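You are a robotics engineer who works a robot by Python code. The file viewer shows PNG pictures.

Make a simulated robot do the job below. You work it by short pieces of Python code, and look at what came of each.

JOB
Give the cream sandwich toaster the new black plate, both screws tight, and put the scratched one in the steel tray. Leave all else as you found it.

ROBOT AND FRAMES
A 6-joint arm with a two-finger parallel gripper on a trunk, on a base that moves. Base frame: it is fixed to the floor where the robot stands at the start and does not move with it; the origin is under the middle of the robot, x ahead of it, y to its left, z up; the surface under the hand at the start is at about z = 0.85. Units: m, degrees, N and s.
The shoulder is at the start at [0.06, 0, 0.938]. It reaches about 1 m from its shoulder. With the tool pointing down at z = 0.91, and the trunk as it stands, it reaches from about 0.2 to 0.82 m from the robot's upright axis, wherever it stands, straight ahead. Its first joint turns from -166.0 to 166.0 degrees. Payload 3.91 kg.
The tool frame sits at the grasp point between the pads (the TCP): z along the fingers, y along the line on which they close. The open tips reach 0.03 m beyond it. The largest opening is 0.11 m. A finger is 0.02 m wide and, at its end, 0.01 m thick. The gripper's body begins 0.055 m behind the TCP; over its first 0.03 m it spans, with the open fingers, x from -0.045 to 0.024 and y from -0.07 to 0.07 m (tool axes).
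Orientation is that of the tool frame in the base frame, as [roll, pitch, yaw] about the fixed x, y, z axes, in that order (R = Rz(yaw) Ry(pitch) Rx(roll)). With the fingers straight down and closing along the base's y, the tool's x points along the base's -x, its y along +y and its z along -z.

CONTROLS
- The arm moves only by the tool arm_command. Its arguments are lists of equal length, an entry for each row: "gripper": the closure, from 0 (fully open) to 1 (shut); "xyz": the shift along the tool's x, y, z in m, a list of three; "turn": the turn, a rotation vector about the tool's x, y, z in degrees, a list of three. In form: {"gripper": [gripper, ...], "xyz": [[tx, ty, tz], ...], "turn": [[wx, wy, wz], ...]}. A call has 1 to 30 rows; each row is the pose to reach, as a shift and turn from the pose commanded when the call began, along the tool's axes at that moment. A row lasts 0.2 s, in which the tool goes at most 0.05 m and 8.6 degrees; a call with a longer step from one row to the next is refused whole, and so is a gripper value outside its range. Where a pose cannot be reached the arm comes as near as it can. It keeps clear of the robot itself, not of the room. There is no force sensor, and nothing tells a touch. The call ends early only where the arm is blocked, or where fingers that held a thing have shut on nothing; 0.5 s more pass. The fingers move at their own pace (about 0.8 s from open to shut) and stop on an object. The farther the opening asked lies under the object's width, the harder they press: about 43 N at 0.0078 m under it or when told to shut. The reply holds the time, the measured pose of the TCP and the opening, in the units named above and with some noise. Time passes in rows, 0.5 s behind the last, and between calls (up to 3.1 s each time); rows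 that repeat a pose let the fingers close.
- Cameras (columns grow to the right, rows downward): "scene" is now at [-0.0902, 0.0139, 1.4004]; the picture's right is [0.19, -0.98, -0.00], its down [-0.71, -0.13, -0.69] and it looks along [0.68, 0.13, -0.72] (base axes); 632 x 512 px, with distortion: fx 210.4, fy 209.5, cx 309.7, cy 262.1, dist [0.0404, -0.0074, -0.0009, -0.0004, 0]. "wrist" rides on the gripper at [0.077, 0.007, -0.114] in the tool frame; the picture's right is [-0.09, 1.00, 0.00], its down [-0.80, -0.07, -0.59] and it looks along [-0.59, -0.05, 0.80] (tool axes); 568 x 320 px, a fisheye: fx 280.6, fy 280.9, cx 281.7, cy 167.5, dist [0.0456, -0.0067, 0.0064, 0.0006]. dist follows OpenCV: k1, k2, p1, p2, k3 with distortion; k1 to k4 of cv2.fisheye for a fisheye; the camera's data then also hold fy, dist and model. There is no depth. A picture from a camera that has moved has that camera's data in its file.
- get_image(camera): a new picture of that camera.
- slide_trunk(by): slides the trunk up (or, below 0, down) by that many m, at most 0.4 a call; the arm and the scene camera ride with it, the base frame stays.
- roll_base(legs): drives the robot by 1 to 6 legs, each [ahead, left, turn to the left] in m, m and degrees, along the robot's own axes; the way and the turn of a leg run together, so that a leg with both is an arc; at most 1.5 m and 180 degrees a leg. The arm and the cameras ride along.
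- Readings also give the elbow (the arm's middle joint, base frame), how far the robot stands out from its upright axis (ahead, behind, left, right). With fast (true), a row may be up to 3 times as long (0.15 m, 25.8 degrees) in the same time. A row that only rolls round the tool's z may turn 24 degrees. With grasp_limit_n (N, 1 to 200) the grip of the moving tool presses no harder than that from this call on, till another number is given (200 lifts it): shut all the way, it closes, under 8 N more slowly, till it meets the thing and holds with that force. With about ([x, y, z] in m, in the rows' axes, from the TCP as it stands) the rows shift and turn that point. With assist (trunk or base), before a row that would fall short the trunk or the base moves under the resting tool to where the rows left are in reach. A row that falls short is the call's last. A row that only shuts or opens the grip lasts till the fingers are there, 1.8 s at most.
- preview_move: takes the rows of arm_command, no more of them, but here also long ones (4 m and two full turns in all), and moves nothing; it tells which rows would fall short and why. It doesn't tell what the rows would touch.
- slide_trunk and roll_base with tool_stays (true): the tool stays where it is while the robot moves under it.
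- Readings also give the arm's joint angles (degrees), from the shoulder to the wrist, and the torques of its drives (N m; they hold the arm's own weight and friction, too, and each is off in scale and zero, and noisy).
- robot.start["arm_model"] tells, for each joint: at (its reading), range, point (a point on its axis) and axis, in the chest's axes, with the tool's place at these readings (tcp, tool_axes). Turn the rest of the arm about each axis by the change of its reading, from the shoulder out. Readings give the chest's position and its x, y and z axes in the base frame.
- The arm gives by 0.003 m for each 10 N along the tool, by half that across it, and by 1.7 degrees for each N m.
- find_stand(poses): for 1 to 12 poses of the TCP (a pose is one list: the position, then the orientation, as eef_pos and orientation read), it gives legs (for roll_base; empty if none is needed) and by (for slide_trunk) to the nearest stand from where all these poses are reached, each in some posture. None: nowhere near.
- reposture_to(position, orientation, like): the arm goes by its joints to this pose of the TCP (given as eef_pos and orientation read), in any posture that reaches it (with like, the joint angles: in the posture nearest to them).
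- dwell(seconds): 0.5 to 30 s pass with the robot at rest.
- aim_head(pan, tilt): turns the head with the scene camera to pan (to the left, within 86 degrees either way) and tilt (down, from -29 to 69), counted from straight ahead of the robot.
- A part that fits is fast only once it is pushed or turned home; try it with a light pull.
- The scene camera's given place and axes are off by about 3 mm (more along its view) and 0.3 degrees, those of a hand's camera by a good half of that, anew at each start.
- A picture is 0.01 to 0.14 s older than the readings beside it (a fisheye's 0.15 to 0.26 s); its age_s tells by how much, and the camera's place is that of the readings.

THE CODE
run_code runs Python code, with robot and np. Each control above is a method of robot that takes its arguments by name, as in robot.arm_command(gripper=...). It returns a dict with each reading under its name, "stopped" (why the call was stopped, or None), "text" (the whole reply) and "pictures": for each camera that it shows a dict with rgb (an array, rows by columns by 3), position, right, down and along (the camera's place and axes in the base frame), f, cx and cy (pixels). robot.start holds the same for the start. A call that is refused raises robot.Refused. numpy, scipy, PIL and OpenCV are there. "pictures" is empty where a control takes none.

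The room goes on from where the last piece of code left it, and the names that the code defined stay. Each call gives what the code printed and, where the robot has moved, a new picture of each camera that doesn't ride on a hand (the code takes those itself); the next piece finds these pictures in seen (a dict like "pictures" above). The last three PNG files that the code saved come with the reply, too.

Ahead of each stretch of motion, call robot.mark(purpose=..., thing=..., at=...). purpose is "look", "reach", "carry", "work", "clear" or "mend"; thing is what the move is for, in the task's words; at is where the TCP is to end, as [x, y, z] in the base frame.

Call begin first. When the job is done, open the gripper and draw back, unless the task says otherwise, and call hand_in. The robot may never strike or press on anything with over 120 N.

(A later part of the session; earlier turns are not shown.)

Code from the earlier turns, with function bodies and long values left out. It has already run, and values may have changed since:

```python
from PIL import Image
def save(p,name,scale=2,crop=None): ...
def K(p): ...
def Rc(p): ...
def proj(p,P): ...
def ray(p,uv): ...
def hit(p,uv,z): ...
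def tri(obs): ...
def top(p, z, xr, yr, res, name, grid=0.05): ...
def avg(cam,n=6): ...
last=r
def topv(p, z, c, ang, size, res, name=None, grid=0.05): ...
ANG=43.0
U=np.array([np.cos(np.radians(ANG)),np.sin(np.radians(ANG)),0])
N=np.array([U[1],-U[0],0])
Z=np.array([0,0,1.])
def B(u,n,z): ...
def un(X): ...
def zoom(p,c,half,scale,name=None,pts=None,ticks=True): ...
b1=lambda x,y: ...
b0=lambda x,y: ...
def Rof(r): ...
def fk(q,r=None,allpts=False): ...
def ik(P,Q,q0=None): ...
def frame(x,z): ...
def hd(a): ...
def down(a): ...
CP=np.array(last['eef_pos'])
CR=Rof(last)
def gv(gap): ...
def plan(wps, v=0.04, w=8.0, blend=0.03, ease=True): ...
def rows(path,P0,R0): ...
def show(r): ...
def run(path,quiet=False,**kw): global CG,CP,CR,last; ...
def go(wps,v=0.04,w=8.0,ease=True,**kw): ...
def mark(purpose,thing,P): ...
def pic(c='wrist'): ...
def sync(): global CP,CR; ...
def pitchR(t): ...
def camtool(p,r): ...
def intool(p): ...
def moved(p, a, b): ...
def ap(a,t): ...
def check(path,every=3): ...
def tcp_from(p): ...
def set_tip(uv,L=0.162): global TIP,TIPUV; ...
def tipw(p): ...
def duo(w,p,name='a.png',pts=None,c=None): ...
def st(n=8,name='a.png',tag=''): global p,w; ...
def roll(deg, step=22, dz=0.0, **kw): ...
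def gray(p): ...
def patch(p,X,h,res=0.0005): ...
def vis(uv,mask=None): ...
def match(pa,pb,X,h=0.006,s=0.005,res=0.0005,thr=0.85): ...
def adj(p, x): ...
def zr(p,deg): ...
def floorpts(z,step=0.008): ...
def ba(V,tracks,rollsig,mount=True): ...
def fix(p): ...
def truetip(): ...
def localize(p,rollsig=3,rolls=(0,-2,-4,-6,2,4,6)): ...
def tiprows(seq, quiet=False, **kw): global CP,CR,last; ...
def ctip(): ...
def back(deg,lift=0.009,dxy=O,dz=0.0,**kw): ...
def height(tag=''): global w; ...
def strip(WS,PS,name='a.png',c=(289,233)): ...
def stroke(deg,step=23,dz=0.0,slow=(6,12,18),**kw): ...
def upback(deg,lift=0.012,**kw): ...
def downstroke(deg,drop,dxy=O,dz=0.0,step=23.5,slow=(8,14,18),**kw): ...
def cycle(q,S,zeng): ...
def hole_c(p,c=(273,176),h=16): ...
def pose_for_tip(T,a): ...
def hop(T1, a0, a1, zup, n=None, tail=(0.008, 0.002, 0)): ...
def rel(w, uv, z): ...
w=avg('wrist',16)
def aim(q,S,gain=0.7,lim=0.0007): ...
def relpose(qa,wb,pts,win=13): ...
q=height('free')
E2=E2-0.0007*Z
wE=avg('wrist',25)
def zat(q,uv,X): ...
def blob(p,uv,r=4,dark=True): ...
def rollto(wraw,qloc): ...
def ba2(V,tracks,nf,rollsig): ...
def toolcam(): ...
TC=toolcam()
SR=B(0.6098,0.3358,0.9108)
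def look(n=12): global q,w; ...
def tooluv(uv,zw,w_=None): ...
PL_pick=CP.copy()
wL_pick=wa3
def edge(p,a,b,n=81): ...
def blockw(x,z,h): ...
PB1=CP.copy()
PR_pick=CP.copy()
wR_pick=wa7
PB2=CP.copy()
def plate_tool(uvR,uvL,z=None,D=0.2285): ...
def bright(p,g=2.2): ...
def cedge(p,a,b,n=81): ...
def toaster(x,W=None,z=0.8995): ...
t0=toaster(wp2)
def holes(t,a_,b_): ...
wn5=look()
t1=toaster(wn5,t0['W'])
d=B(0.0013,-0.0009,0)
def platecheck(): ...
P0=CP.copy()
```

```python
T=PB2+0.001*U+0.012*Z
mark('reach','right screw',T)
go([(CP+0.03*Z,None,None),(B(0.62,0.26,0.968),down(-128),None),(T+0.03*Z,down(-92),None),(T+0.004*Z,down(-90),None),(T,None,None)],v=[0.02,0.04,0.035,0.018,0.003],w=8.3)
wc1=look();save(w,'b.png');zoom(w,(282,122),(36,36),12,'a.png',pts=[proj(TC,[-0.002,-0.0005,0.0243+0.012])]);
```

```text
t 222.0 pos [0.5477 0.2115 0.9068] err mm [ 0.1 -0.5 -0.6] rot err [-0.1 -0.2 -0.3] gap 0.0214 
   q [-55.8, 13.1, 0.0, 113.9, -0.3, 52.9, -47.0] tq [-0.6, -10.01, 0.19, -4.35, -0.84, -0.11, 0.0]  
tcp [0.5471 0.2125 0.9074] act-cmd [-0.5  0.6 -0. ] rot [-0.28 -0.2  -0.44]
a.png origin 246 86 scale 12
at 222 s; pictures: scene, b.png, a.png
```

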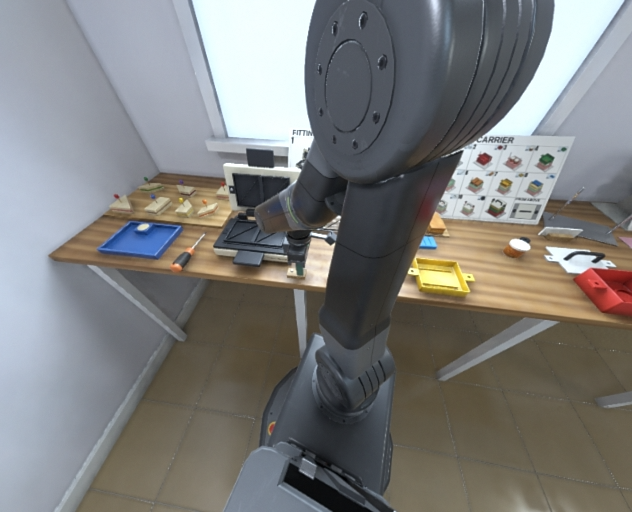

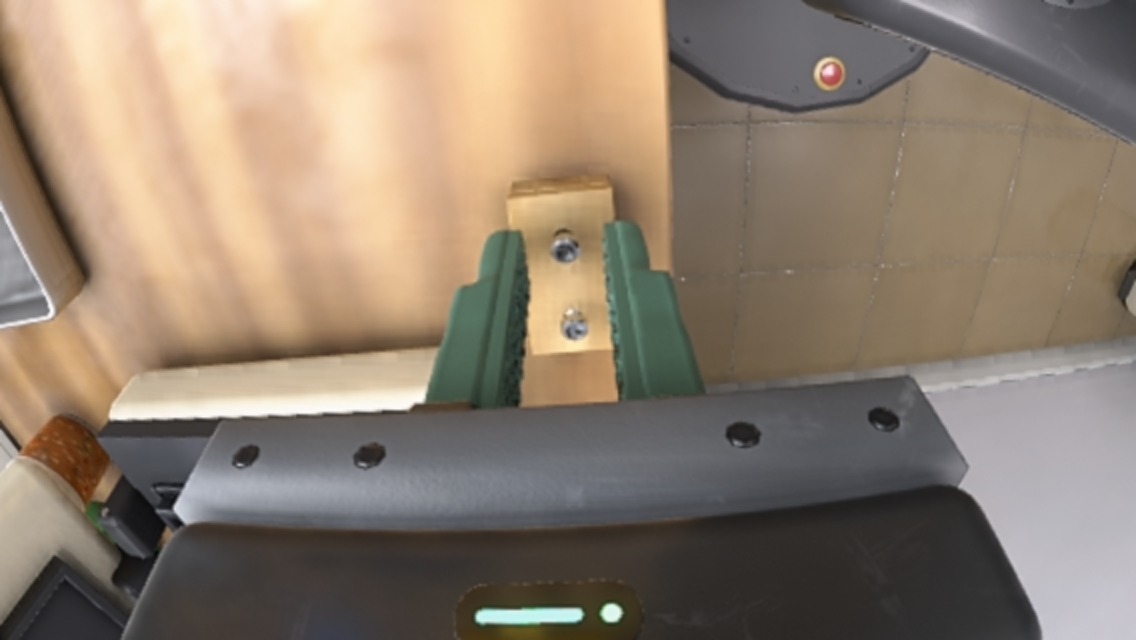

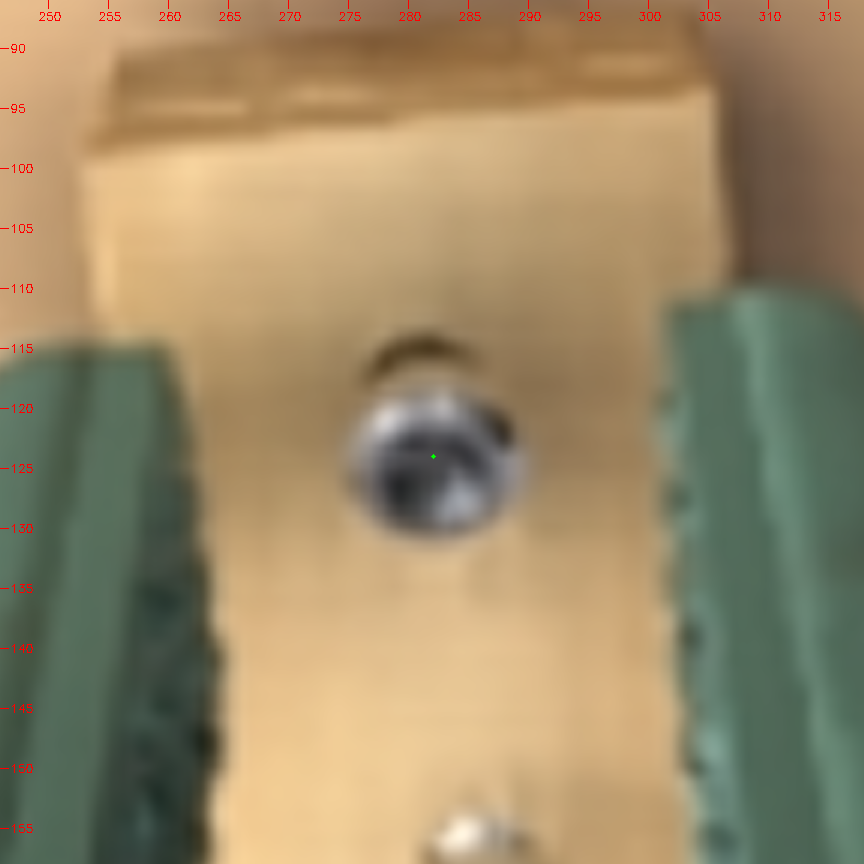

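```python
X=hit(TC,(282.2,125.3),0.0363);print(np.round(X*1000,2))
T=CP+CR@[X[0]+0.0022,X[1]+0.0005,0.012]
go([(T,None,None)],v=0.006)
run([(CP,CR,1.0)],grasp_limit_n=20)
wc2=look()
assert 0.007<last['finger_gap']<0.0095
T=PR_pick+0.0007*U+0.008*Z
mark('carry','right screw to its hole',PR_pick)
go([(CP+0.008*Z,None,None),(CP+0.05*Z,None,None),(B(0.58,0.28,0.962),None,None),(T+0.016*Z,None,None),(T+0.003*Z,None,None),(T,None,None)],v=[0.006,0.03,0.04,0.03,0.008,0.002])
wc3=look(16);save(w,'b.png')
Image.fromarray(np.hstack([zoom(wc2,(282,124),(26,26),14),zoom(bright(w,2.2),(282,124),(26,26),14)])).save('a.png')
```

```text
[-2.91 -0.52 36.3 ]
t 223.4 pos [0.5471 0.2105 0.8953] err mm [-1.2 -1.5 -0.1] rot err [-0.1 -0.   0. ] gap 0.0214 
   q [-55.5, 14.6, 0.0, 114.6, -0.1, 50.7, -47.7] tq [-0.58, -9.76, 0.3, -4.08, -0.76, -0.01, 0.02]  
t 225.1 pos [0.5485 0.2112 0.8952] err mm [ 0.2 -0.7 -0.2] rot err [ 0.2 -0.2 -0. ] gap 0.008 
   q [-55.7, 14.8, 0.0, 114.4, -0.2, 51.0, -47.6] tq [-0.34, -10.15, 0.18, -4.24, -0.68, -0.18, -0.05]  
tcp [0.548  0.213  0.8951] act-cmd [-0.3  1.  -0.3] rot [ 0.09 -0.2  -0.12]
t 227.9 pos [0.6097 0.3339 0.9438] err mm [-0.5 -0.1  0.8] rot err [ 0.2 -0.2 -0. ] gap 0.008 
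   q [-50.9, 25.9, 0.0, 89.3, -0.1, 64.9, -52.4] tq [-0.21, -16.46, 0.2, -5.85, -0.92, -0.04, -0.07]  
tcp [0.6104 0.3359 0.9429] act-cmd [ 0.2  1.8 -0.1] rot [ 0.04 -0.15 -0.01]
at 228 s; pictures: scene, b.png, a.png
```

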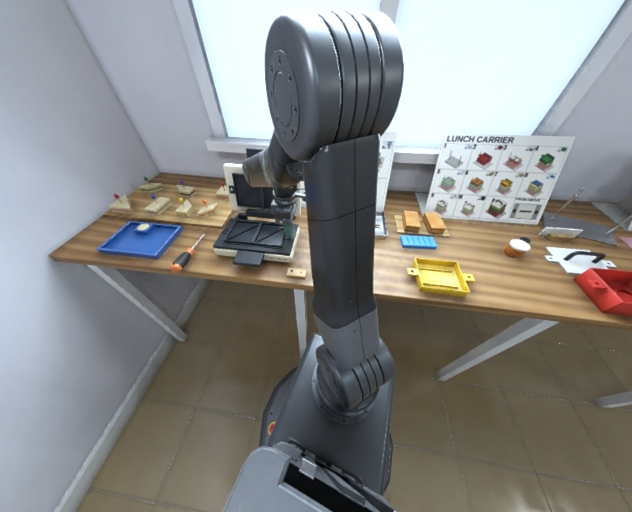

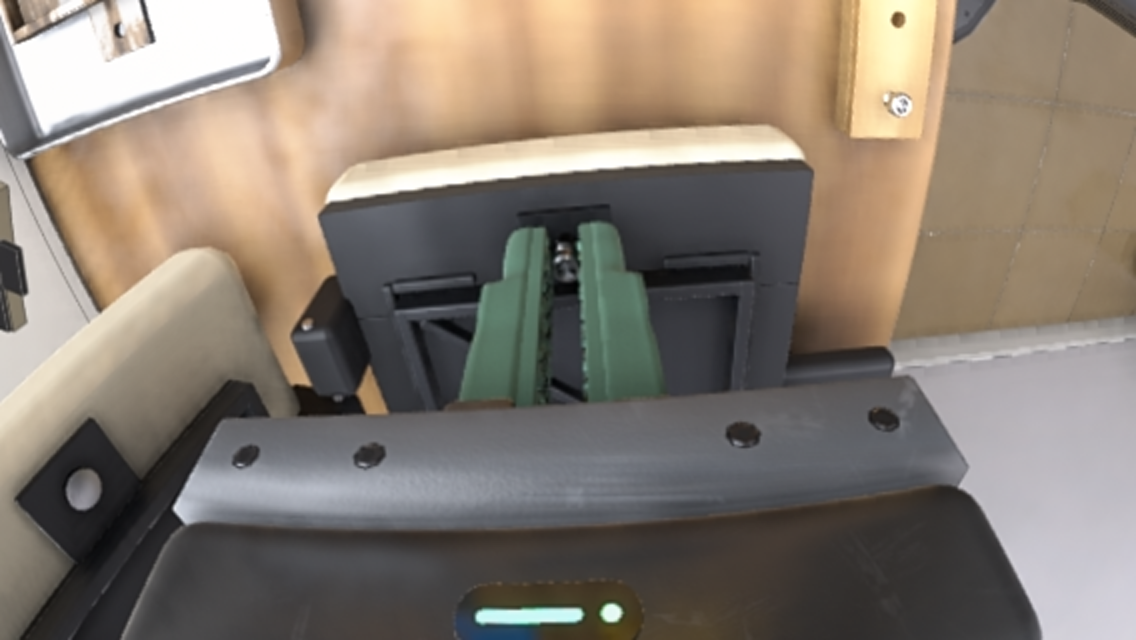

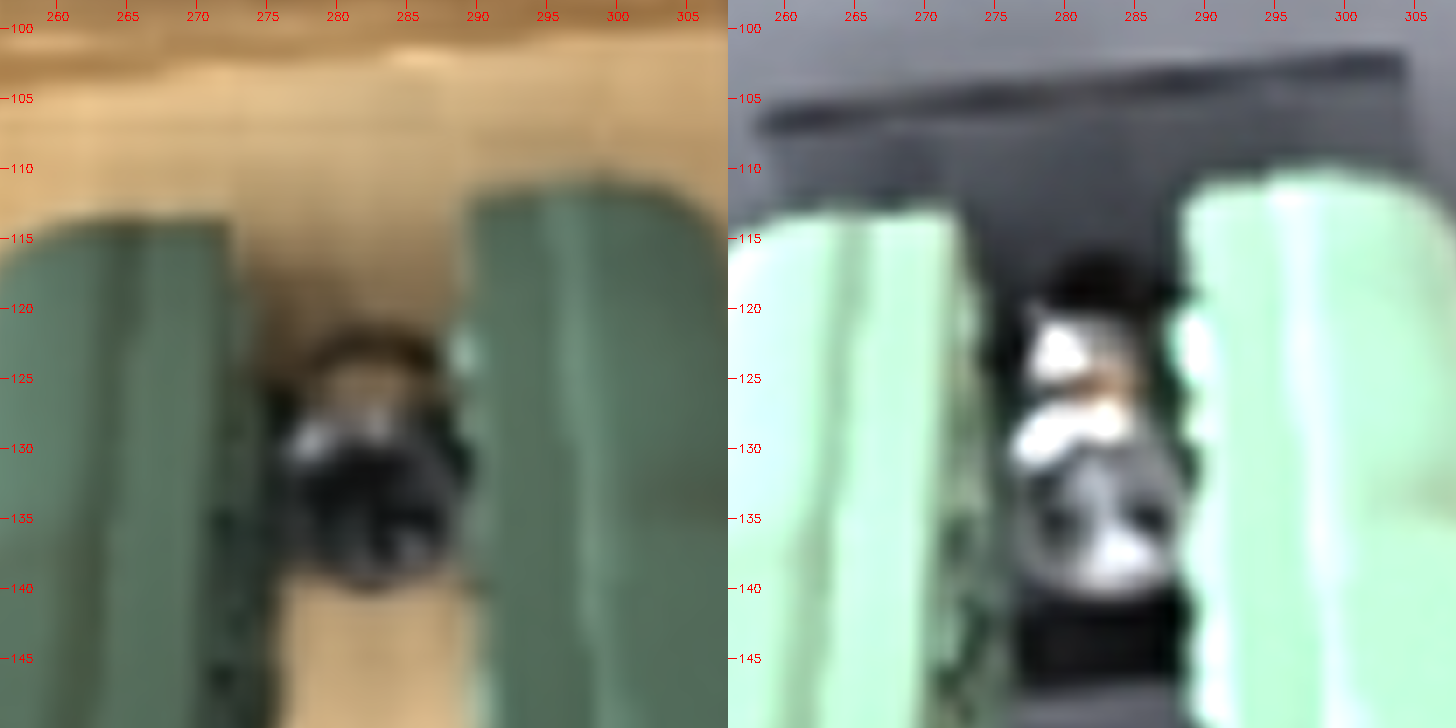

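```python
ST=hit(TC,(281.5,123.7),0.036);Hh=hit(TC,(282.3,120.2),0.0395)
a_,b_=hit(TC,(258.0,107.7),0.0395),hit(TC,(304.5,103.3),0.0395);print('tab',np.round((a_+b_)*500,2),np.linalg.norm(a_-b_))
d=(Hh-ST)*[1,1,0];print(np.round(ST*1000,2),np.round(Hh*1000,2),np.round(d*1000,2))
assert np.linalg.norm(d)<0.0012
P0=CP.copy()
run([(P0+CR@(d+[0,0,z]),CR,1.0) for z in(0.001,0.0018,0.002)])
wc4=look(16);zoom(bright(w,2.2),(282,120),(26,22),20,'a.png',pts=[proj(TC,ST),proj(TC,ST+[0,0,0.0015])]);
```

```text
tab [ 8.79 -0.11 39.5 ] 0.02772280291995694
[-1.63 -0.83 36.  ] [-1.09 -0.29 39.5 ] [0.54 0.54 0.  ]
t 229.3 pos [0.6102 0.3332 0.9403] err mm [ 0.6 -0.3 -0.7] rot err [ 0.2 -0.2 -0. ] gap 0.008 
   q [-50.9, 25.8, 0.0, 89.7, -0.1, 64.6, -52.3] tq [0.06, -16.97, 0.34, -5.32, -0.91, 0.03, -0.09]  
tcp [0.6096 0.3346 0.9423] act-cmd [-0.   1.1  1.3] rot [-0.02 -0.18 -0.01]
a.png origin 256 98 scale 20
at 229 s; pictures: scene, a.png
```

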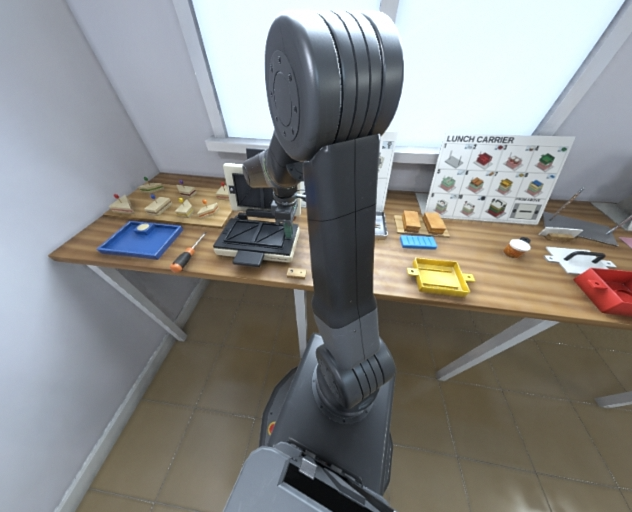

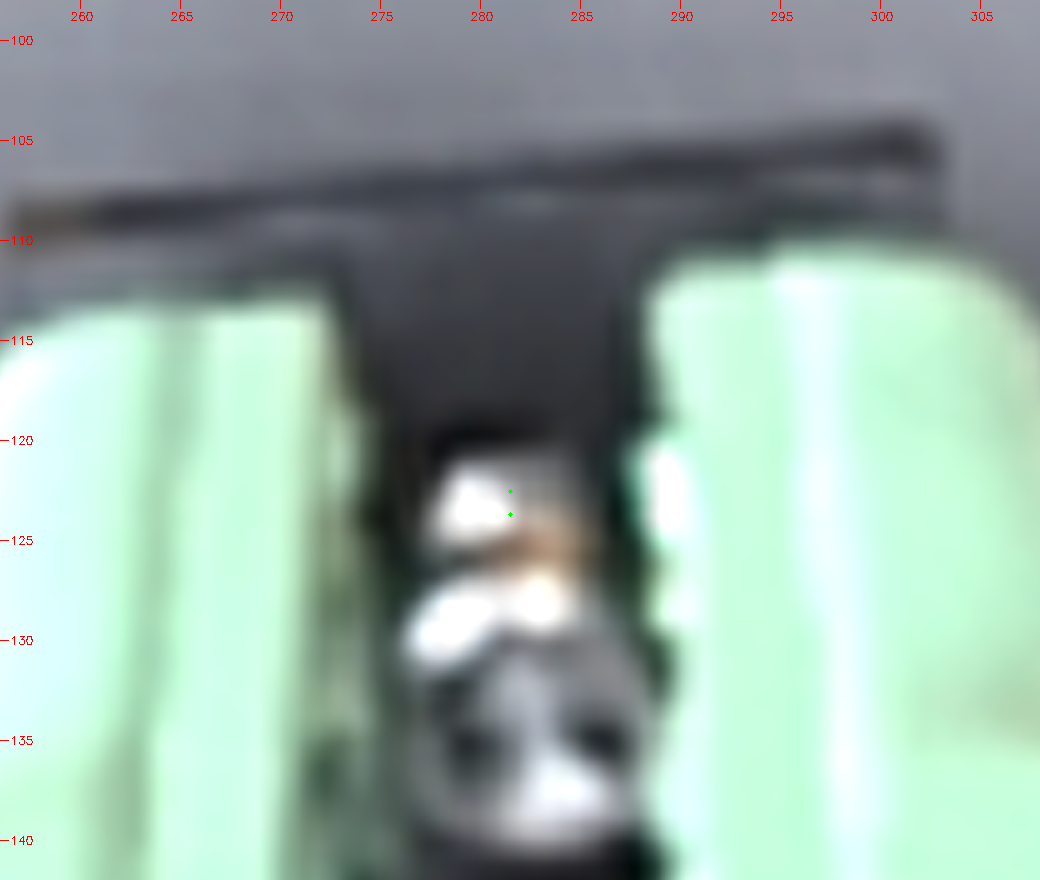

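```python
d=np.array([0.0,-0.00025,0]);P0=CP.copy()
run([(P0+CR@(d+[0,0,z]),CR,1.0) for z in(0.001,0.0025,0.004,0.0055,0.0065,0.007)])
wc5=look(16);print(un(CP))
Image.fromarray(np.hstack([zoom(bright(x,2.0),(282,122),(28,24),13) for x in(wR_pick,w)])).save('a.png')
Image.fromarray(np.vstack([zoom(x,(282,110),(140,60),5) for x in(wR_pick,w)])).save('b.png')
def twidth(x,n0=0.2585,n1=0.4128,us=(0.598,0.603,0.608,0.613),z=0.8995):
    qq=fix(x);E=lambda A,Bb:cedge(x,proj(qq,A),proj(qq,Bb))
    f=[E(B(u,n0-0.004,z),B(u,n0+0.004,z)) for u in us];b=[E(B(u,n1-0.004,z),B(u,n1+0.004,z)) for u in us]
    f,b=hit(TC,f,0.035),hit(TC,b,0.035);return np.round(1000*np.array([(f[:,1]-b[:,1]).mean(),(f[:,1]+b[:,1]).mean()/2]),2)
print(twidth(wR_pick),twidth(wc4),twidth(wc5))
```

```text
t 230.6 pos [0.6097 0.3335 0.934 ] err mm [ 0.1 -0.2  0. ] rot err [ 0.2 -0.1 -0. ] gap 0.0081 
   q [-50.9, 26.4, 0.0, 90.1, -0.1, 63.5, -52.4] tq [0.02, -16.83, 0.22, -4.47, -0.99, 0.13, 0.01]  
tcp [0.6087 0.3357 0.935 ] act-cmd [-0.9  2.   1. ] rot [ 0.05 -0.12 -0.05]
[0.6096 0.3337 0.934 ]
[156.41  -0.73] [150.93  -1.13] [156.94  -0.42]
at 231 s; pictures: scene, a.png, b.png
```

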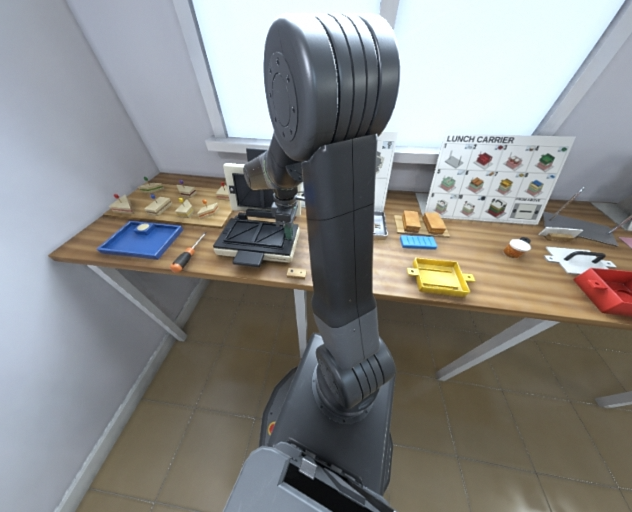

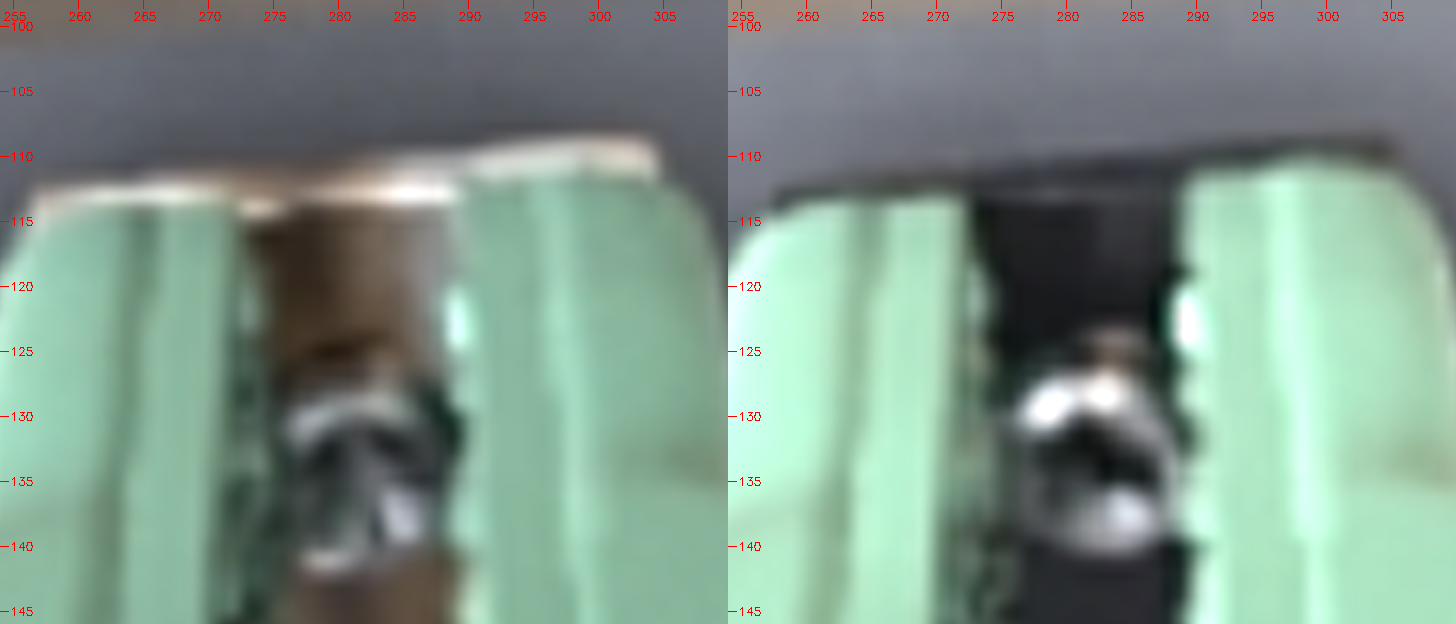

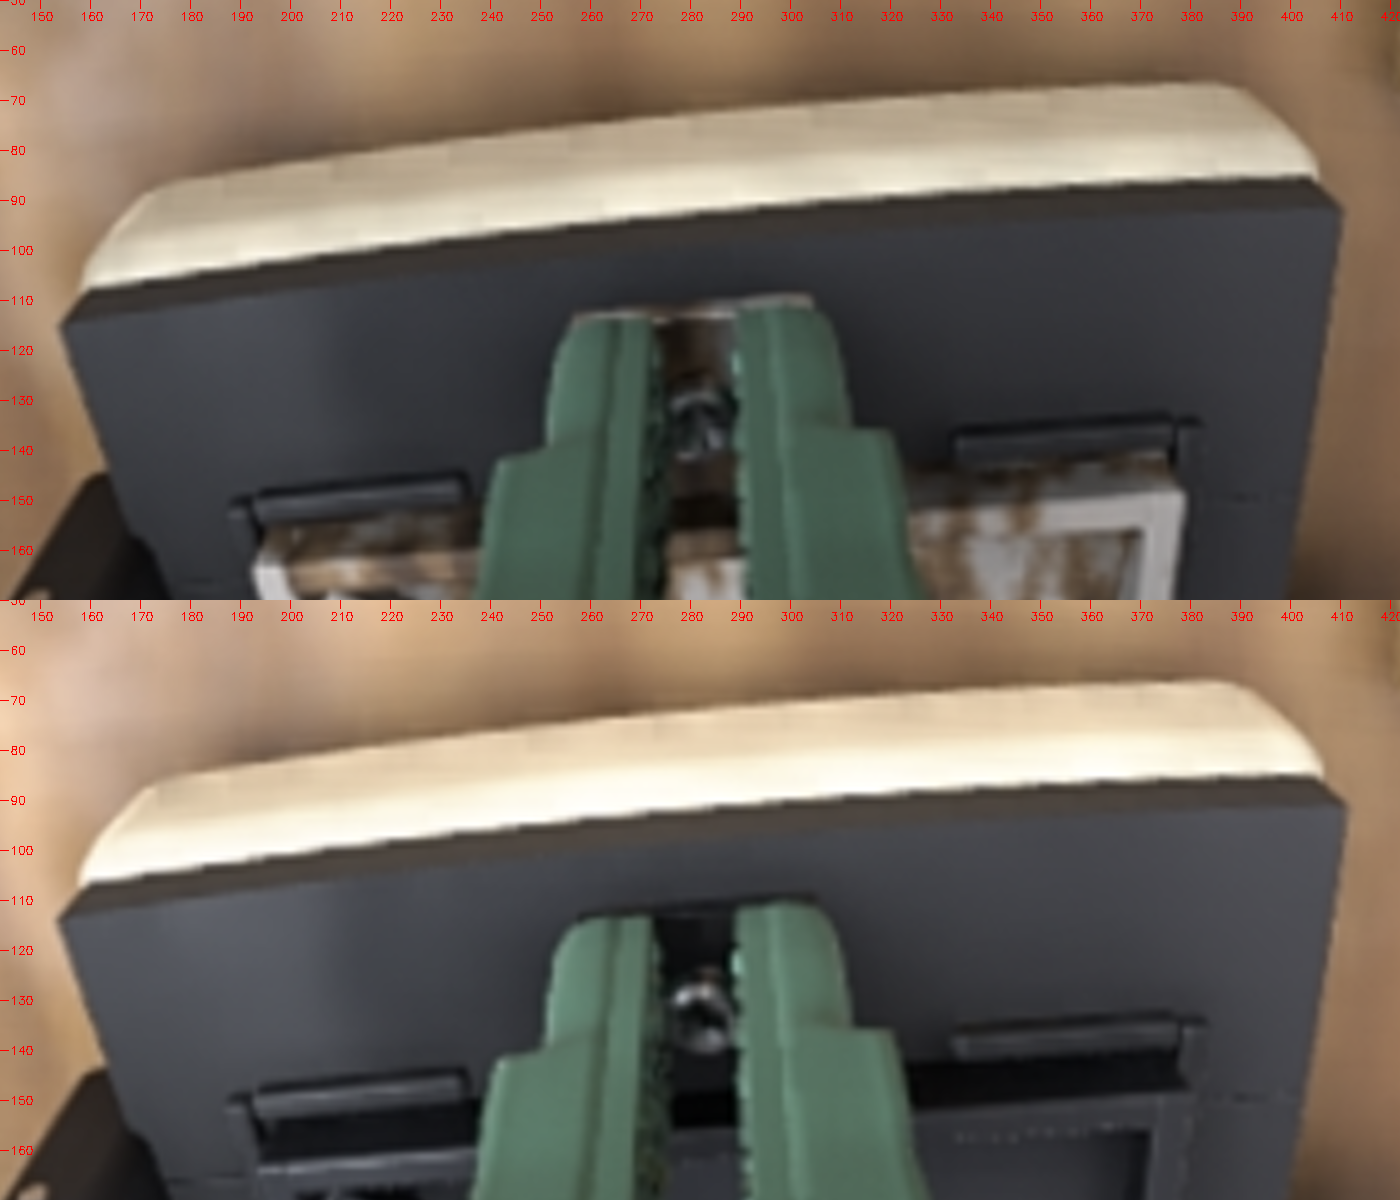

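```python
mark('clear','right screw',CP+0.012*Z)
run([(CP,CR,gv(0.022)),(CP+0.003*Z,CR,gv(0.022)),(CP+0.008*Z,CR,gv(0.022))]);wc6=look()
T=PB1+0.012*Z+0.0003*N
mark('reach','left screw',T)
go([(CP+0.018*Z,None,None),(B(0.586,0.235,0.955),None,None),(T+0.022*Z,None,None),(T+0.004*Z,None,None),(T,None,None)],v=[0.02,0.04,0.03,0.014,0.003])
wd1=look();save(w,'b.png')
Image.fromarray(np.hstack([zoom(bright(wc6,2),(282,122),(24,24),11),zoom(bright(w,1.6),(100,208),(24,24),11,pts=proj(q,[SR,SR-0.0078*Z])),zoom(w,(282,118),(24,24),11,pts=[proj(TC,[0.002,-0.0005,0.0243+0.012])])])).save('a.png')
```

```text
t 231.9 pos [0.6081 0.3327 0.942 ] err mm [-1.5 -1.  -0. ] rot err [ 0.1 -0.2 -0. ] gap 0.0223 
   q [-51.0, 25.8, 0.0, 89.7, -0.1, 64.6, -52.3] tq [-0.07, -16.96, 0.24, -5.84, -0.92, 0.02, -0.08]  
tcp [0.6084 0.334  0.9421] act-cmd [-1.2  0.3  0.1] rot [-0.01 -0.24  0.01]
t 234.5 pos [0.5806 0.2097 0.9078] err mm [-1.  -1.3  0.4] rot err [ 0.1 -0.2 -0. ] gap 0.0223 
   q [-60.1, 15.2, 0.0, 111.1, -0.1, 53.8, -43.2] tq [-0.2, -10.83, 0.24, -4.86, -0.82, 0.01, -0.06]  
tcp [0.5814 0.2113 0.9081] act-cmd [-0.2  0.3  0.7] rot [-0.06 -0.21 -0.07]
at 234 s; pictures: scene, b.png, a.png
```

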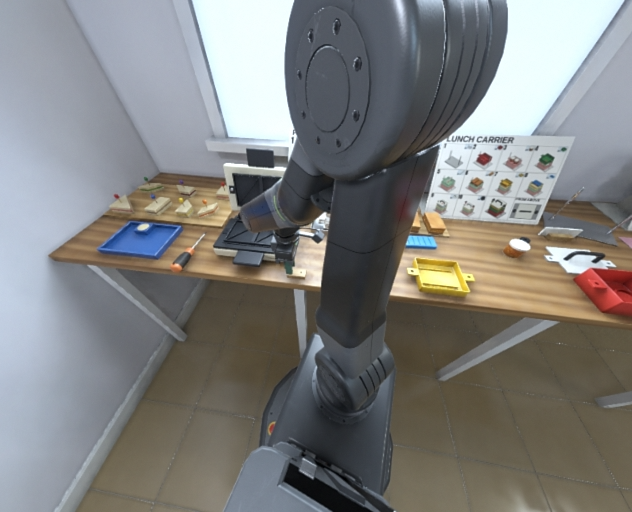

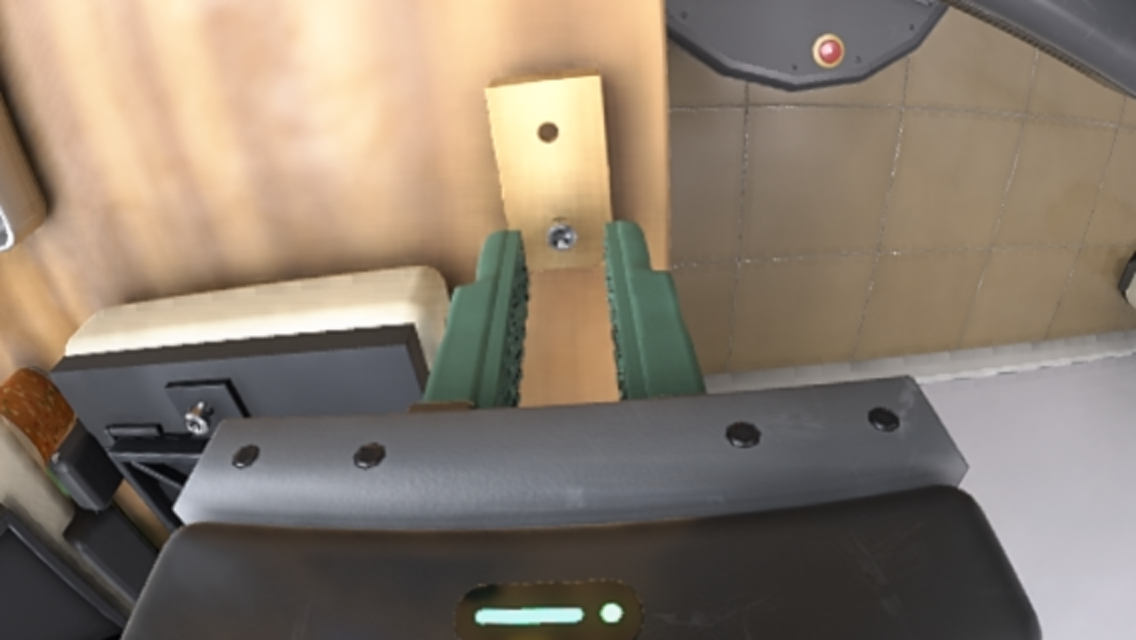

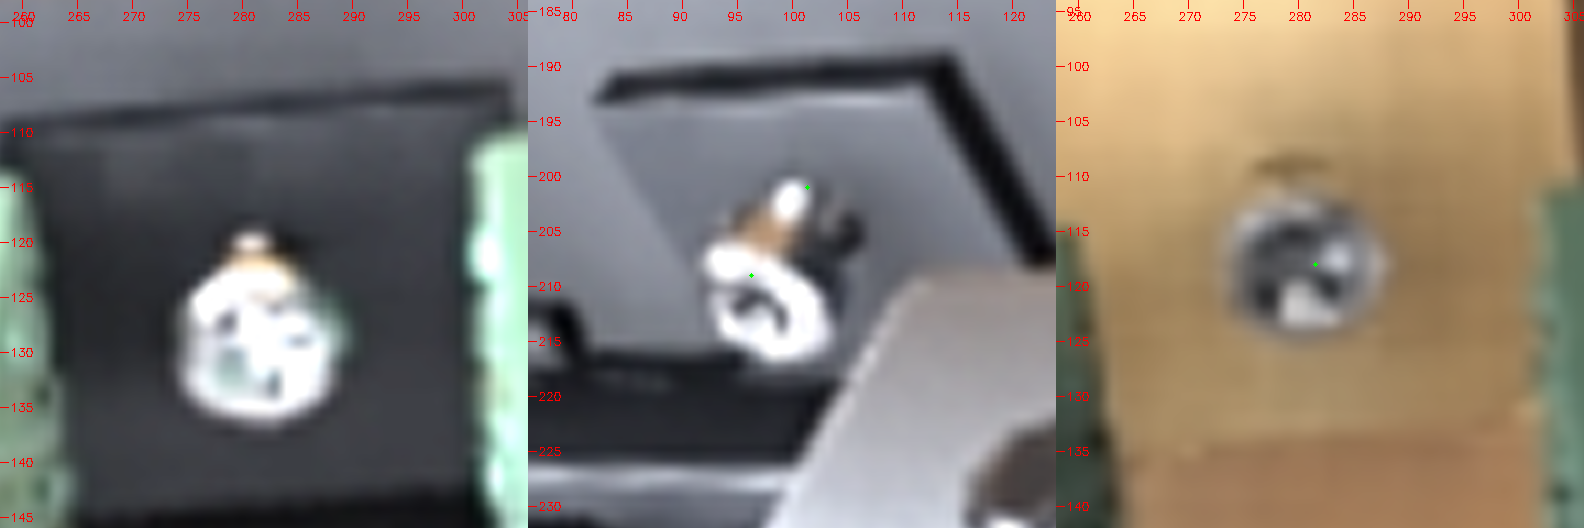

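```python
X=hit(TC,(280.4,119.0),0.0363);print(np.round(X*1000,2))
T=CP+CR@[X[0]-0.0018,(X[1]+0.0005)*0.8,0.012]
go([(T,None,None)],v=0.006)
run([(CP,CR,1.0)],grasp_limit_n=20)
wd2=look()
assert 0.007<last['finger_gap']<0.0095
T=PL_pick+0.007*Z
mark('carry','left screw to its hole',PL_pick)
go([(CP+0.008*Z,None,None),(CP+0.058*Z,None,None),(B(0.62,0.235,0.966),None,None),(T+0.02*Z,None,None),(T+0.003*Z,None,None),(T,None,None)],v=[0.006,0.03,0.04,0.035,0.007,0.0015])
wd3=look(16);save(w,'b.png')
Image.fromarray(np.hstack([zoom(wd2,(282,120),(26,26),14),zoom(bright(w,2.0),(282,120),(26,26),14)])).save('a.png')
```

```text
[ 1.42 -1.22 36.3 ]
t 235.7 pos [0.581  0.2106 0.8957] err mm [-1.  -1.   0.3] rot err [ 0.1 -0.2 -0. ] gap 0.0223 
   q [-60.1, 16.7, 0.0, 111.9, -0.1, 51.5, -43.1] tq [-0.6, -11.73, 0.22, -4.02, -0.78, -0.08, -0.01]  
t 237.1 pos [0.5808 0.2116 0.8947] err mm [-1.2  0.1 -0.7] rot err [ 0.2 -0.   0.2] gap 0.0079 
   q [-60.0, 16.7, 0.0, 111.8, 0.1, 51.5, -43.4] tq [-0.66, -11.03, 0.22, -4.19, -0.84, -0.11, -0.02]  
tcp [0.5818 0.2123 0.8962] act-cmd [-0.2  0.7  0.8] rot [ 0.04 -0.09 -0.04]
t 241.0 pos [0.8399 0.3324 0.9416] err mm [-1.5  0.  -0.4] rot err [0.2 0.1 0.2] gap 0.0079 
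   q [-68.6, 43.1, 0.0, 61.3, 0.1, 75.5, -34.8] tq [-0.3, -24.17, 0.31, -6.25, -0.96, -0.1, -0.02]  
tcp [0.84   0.3344 0.9419] act-cmd [-1.4  1.9 -0.1] rot [ 0.14 -0.08 -0.07]
at 241 s; pictures: scene, b.png, a.png
```

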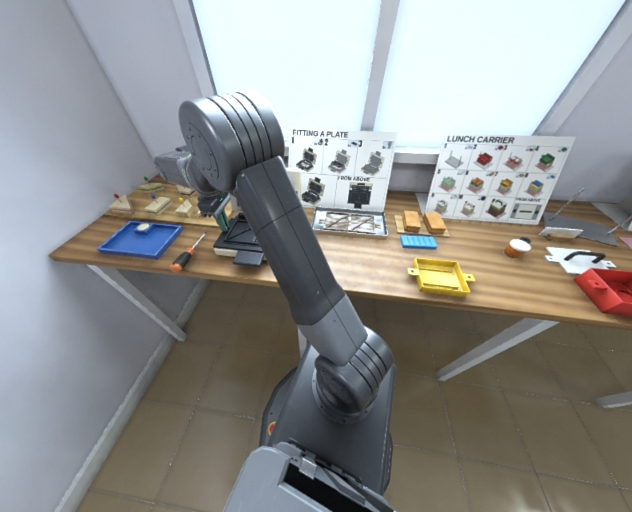

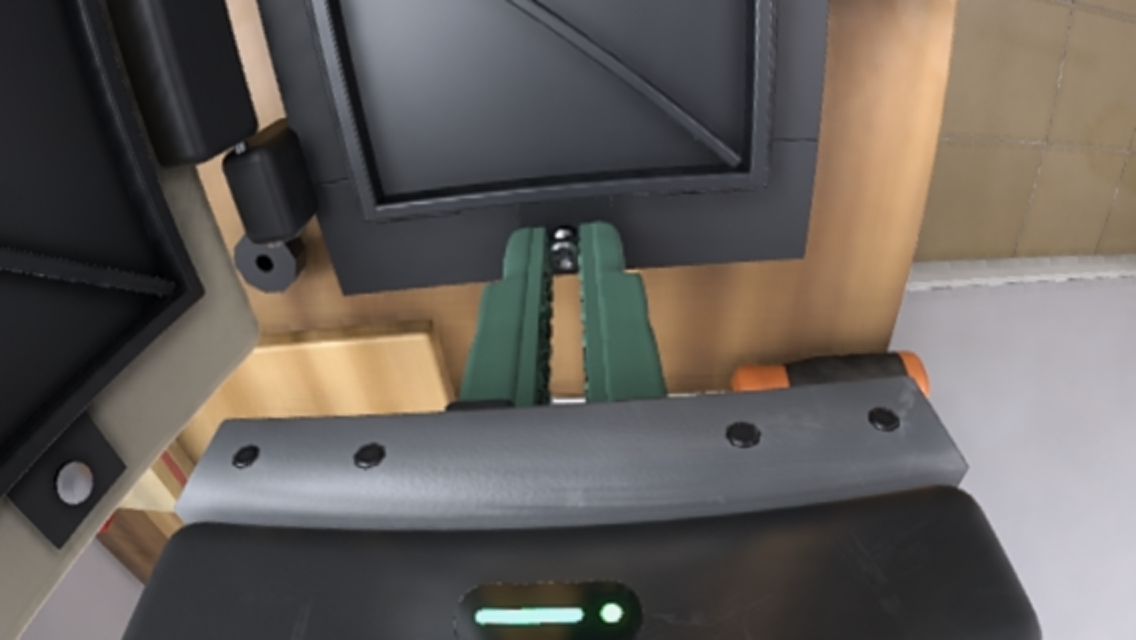

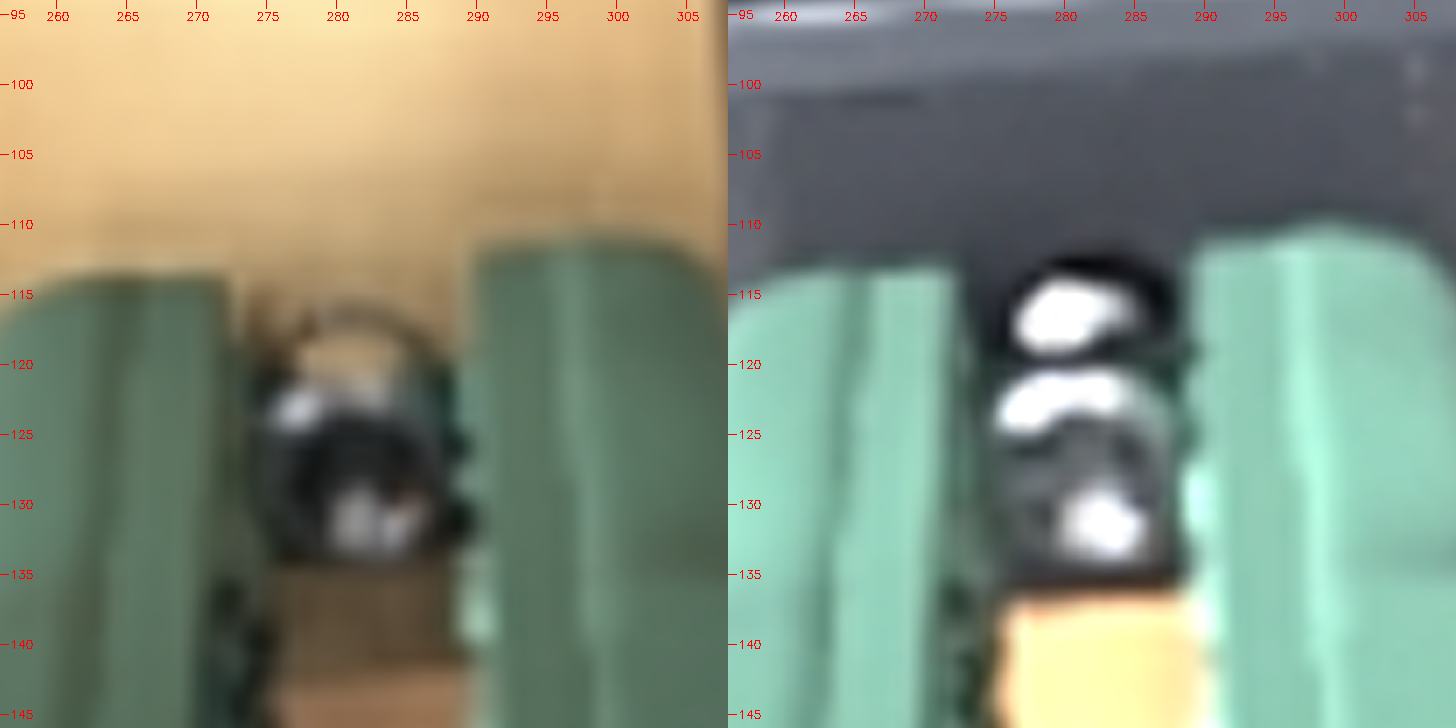

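```python
ST=hit(TC,(280.9,117.6),0.036);Hh=hit(TC,(282.3,116.5),0.0385)
d=(Hh-ST)*[0.8,0.7,0];print(np.round(d*1000,2))
P0=CP.copy()
run([(P0+CR@(d+[0,0,z]),CR,1.0) for z in(0.0006,0.0011,0.0013)])
wd4=look(20);zoom(bright(w,2.0),(282,116),(26,22),20,'a.png',pts=[proj(TC,ST),proj(TC,ST+[0,0,0.0012])]);
```

```text
[-0.45  0.55  0.  ]
t 241.7 pos [0.8413 0.332  0.9403] err mm [-0.5  0.1 -0.4] rot err [ 0.2 -0.   0.2] gap 0.0079 
   q [-68.6, 43.2, 0.0, 61.3, 0.1, 75.5, -34.7] tq [-0.14, -24.63, 0.34, -6.4, -0.96, -0.04, -0.06]  
tcp [0.8405 0.3334 0.9403] act-cmd [-1.3  1.5 -0.4] rot [ 0.13 -0.08 -0.07]
a.png origin 256 94 scale 20
at 242 s; pictures: scene, a.png
```

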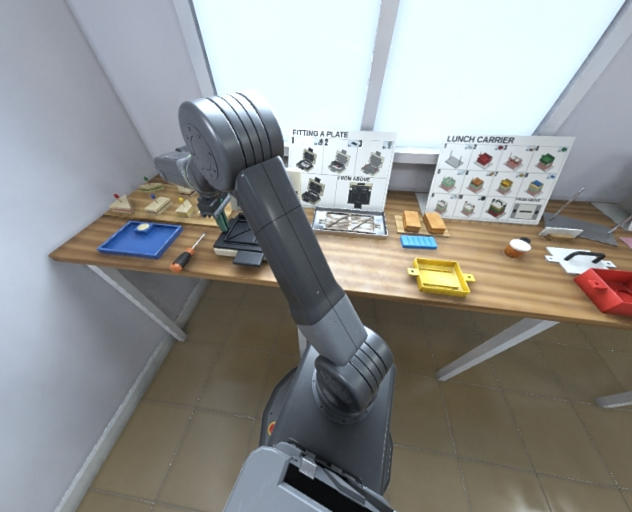

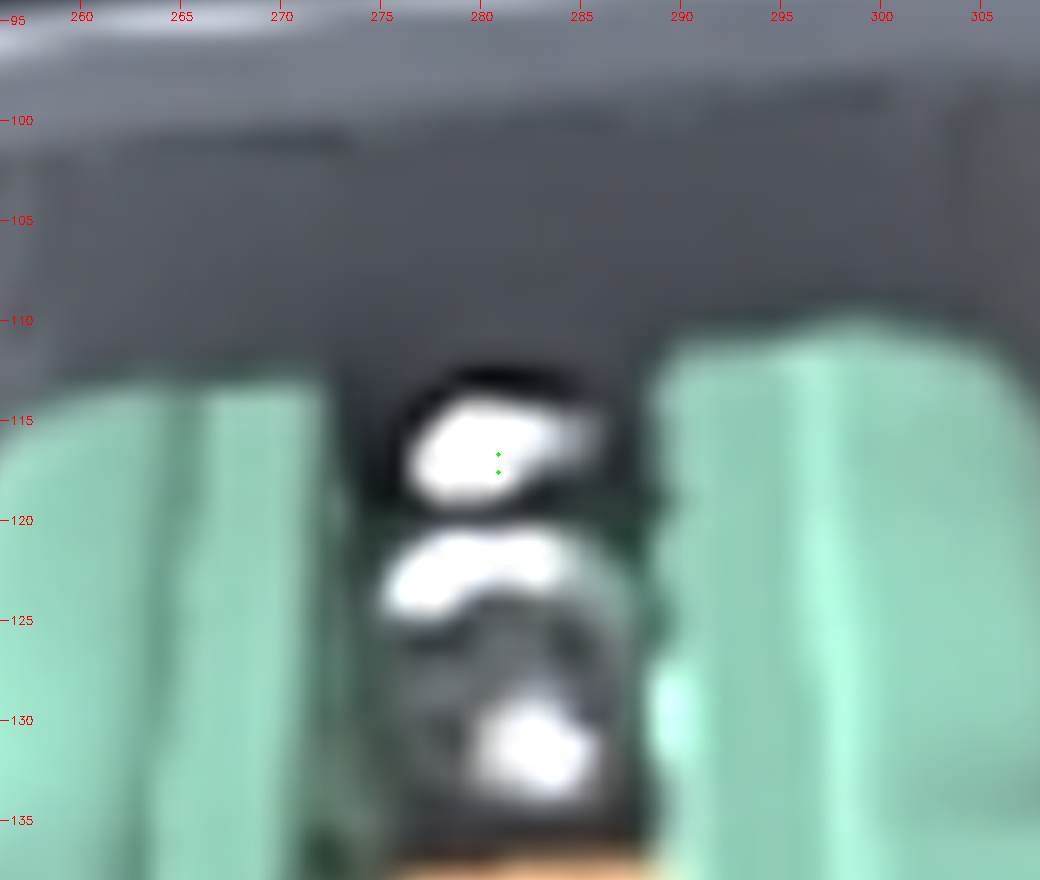

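```python
P0=CP.copy()
run([(P0+CR@np.array([0,0,z]),CR,1.0) for z in(0.001,0.0025,0.004,0.0053,0.0063,0.0067)])
wd5=look(16);print(un(CP))
Image.fromarray(np.vstack([zoom(bright(x,1.4),(282,110),(140,50),5) for x in(wL_pick,w)])).save('b.png')
print([twidth(x,0.256,0.4103,(0.838,0.842,0.846,0.85)) for x in(wL_pick,wd4,wd5)])
```

```text
t 243.1 pos [0.8404 0.3319 0.9342] err mm [-1.5  0.1  0.2] rot err [0.2 0.1 0.2] gap 0.0079 
   q [-68.6, 43.5, 0.0, 61.9, 0.1, 74.5, -34.7] tq [-0.33, -23.67, 0.32, -4.9, -0.77, 0.25, -0.09]  
tcp [0.8406 0.3333 0.9353] act-cmd [-1.2  1.5  1.3] rot [ 0.06 -0.05 -0.09]
[0.8419 0.3319 0.934 ]
[array([156.72,  -0.59]), array([150.82,  -0.56]), array([157.11,  -0.31])]
at 243 s; pictures: scene, b.png
```

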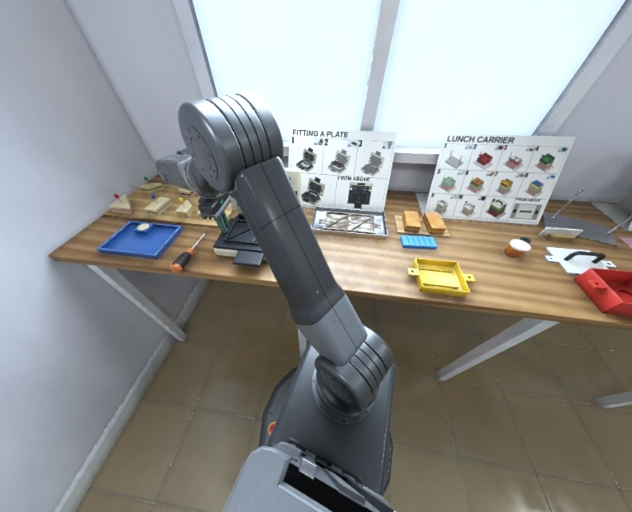

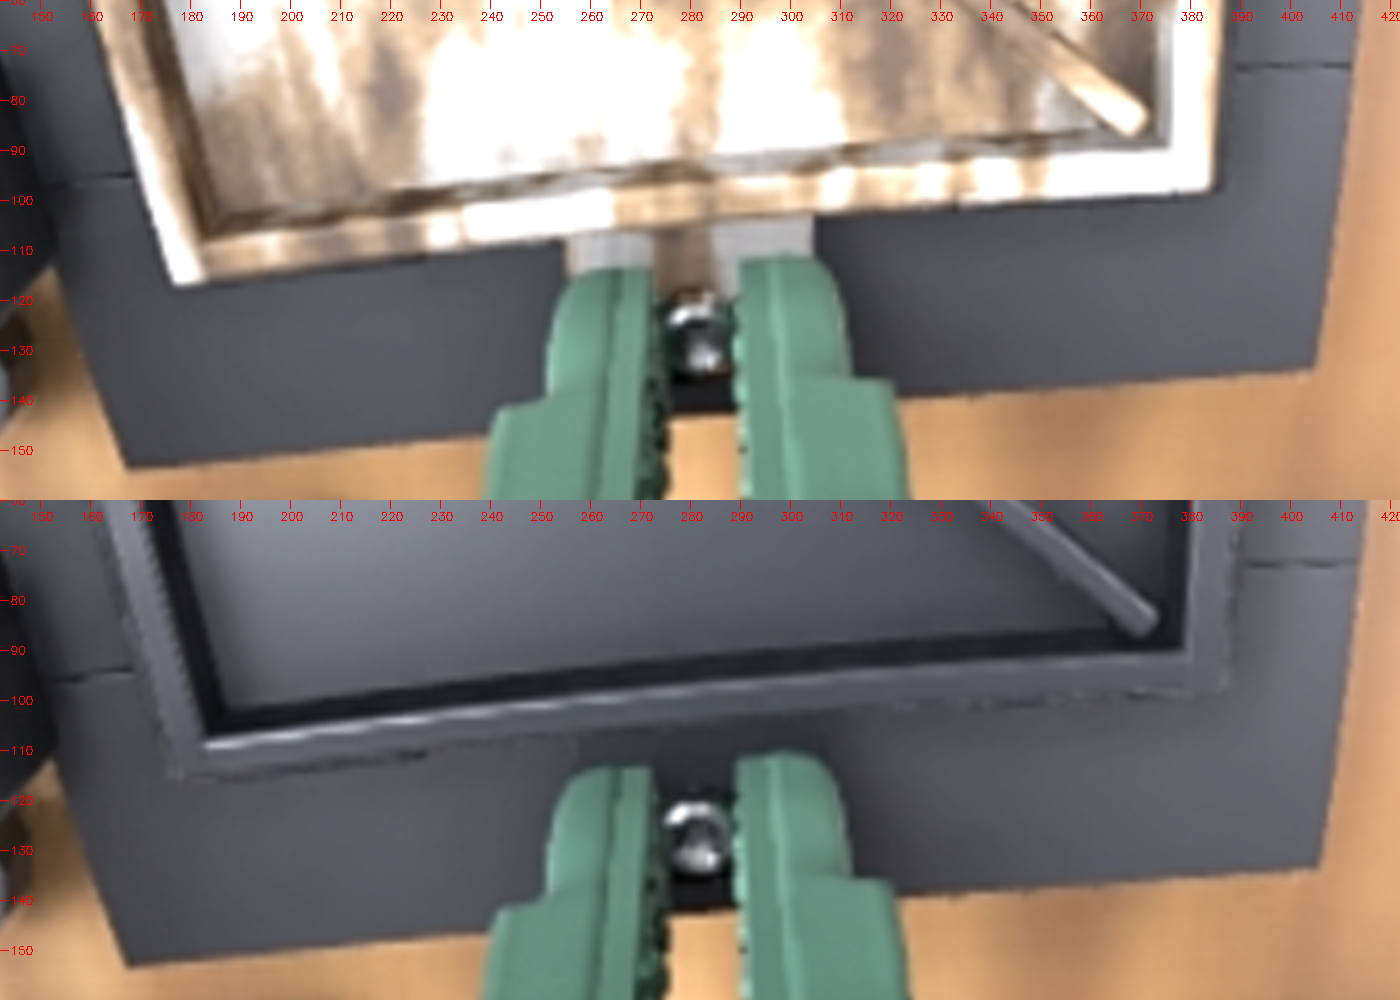

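```python
mark('clear','left screw',CP+0.008*Z)
run([(CP,CR,gv(0.022)),(CP+0.003*Z,CR,gv(0.022)),(CP+0.008*Z,CR,gv(0.022))],quiet=True);wd6=look()
mark('reach','screwdriver',E2)
go([(B(0.848,0.326,0.972),ap(-84,4),gv(0.03)),(B(0.915,0.255,0.96),ap(-28,44),gv(0.05)),(E2+B(0,-0.002,0.042),ap(0,82),None),(E2+0.032*Z,ap(0,86),None)],v=[0.025,0.04,0.04,0.01],w=8.3,grasp_limit_n=200)
wd7=look();save(w,'b.png');zoom(bright(wd6,1.6),(282,118),(30,24),14,'a.png');
Image.fromarray(np.hstack([topv(x,0.862,B(0.95,0.28,0),ANG,(0.1,0.24),0.0003,None,0.01) for x in(fix(wE),q)])).save('c.png')
```

```text
tcp [0.8416 0.3335 0.9424] act-cmd [-0.3  1.6  0.4] rot [ 0.01 -0.05 -0.01]
t 249.4 pos [0.9491 0.2017 0.8988] err mm [-0.9 -1.1  0.8] rot err [ 0.1  -0.06  0.1 ] gap 0.0509 
   q [-97.1, 59.2, 0.0, 85.9, -92.9, 83.0, -34.9] tq [-0.1, -26.29, 0.17, -3.28, -0.66, 0.76, -0.09]  
tcp [0.9506 0.202  0.8991] act-cmd [ 0.6 -0.7  1.1] rot [0.18 0.1  0.23]
a.png origin 252 94 scale 14
at 249 s; pictures: scene, b.png, a.png, c.png
```

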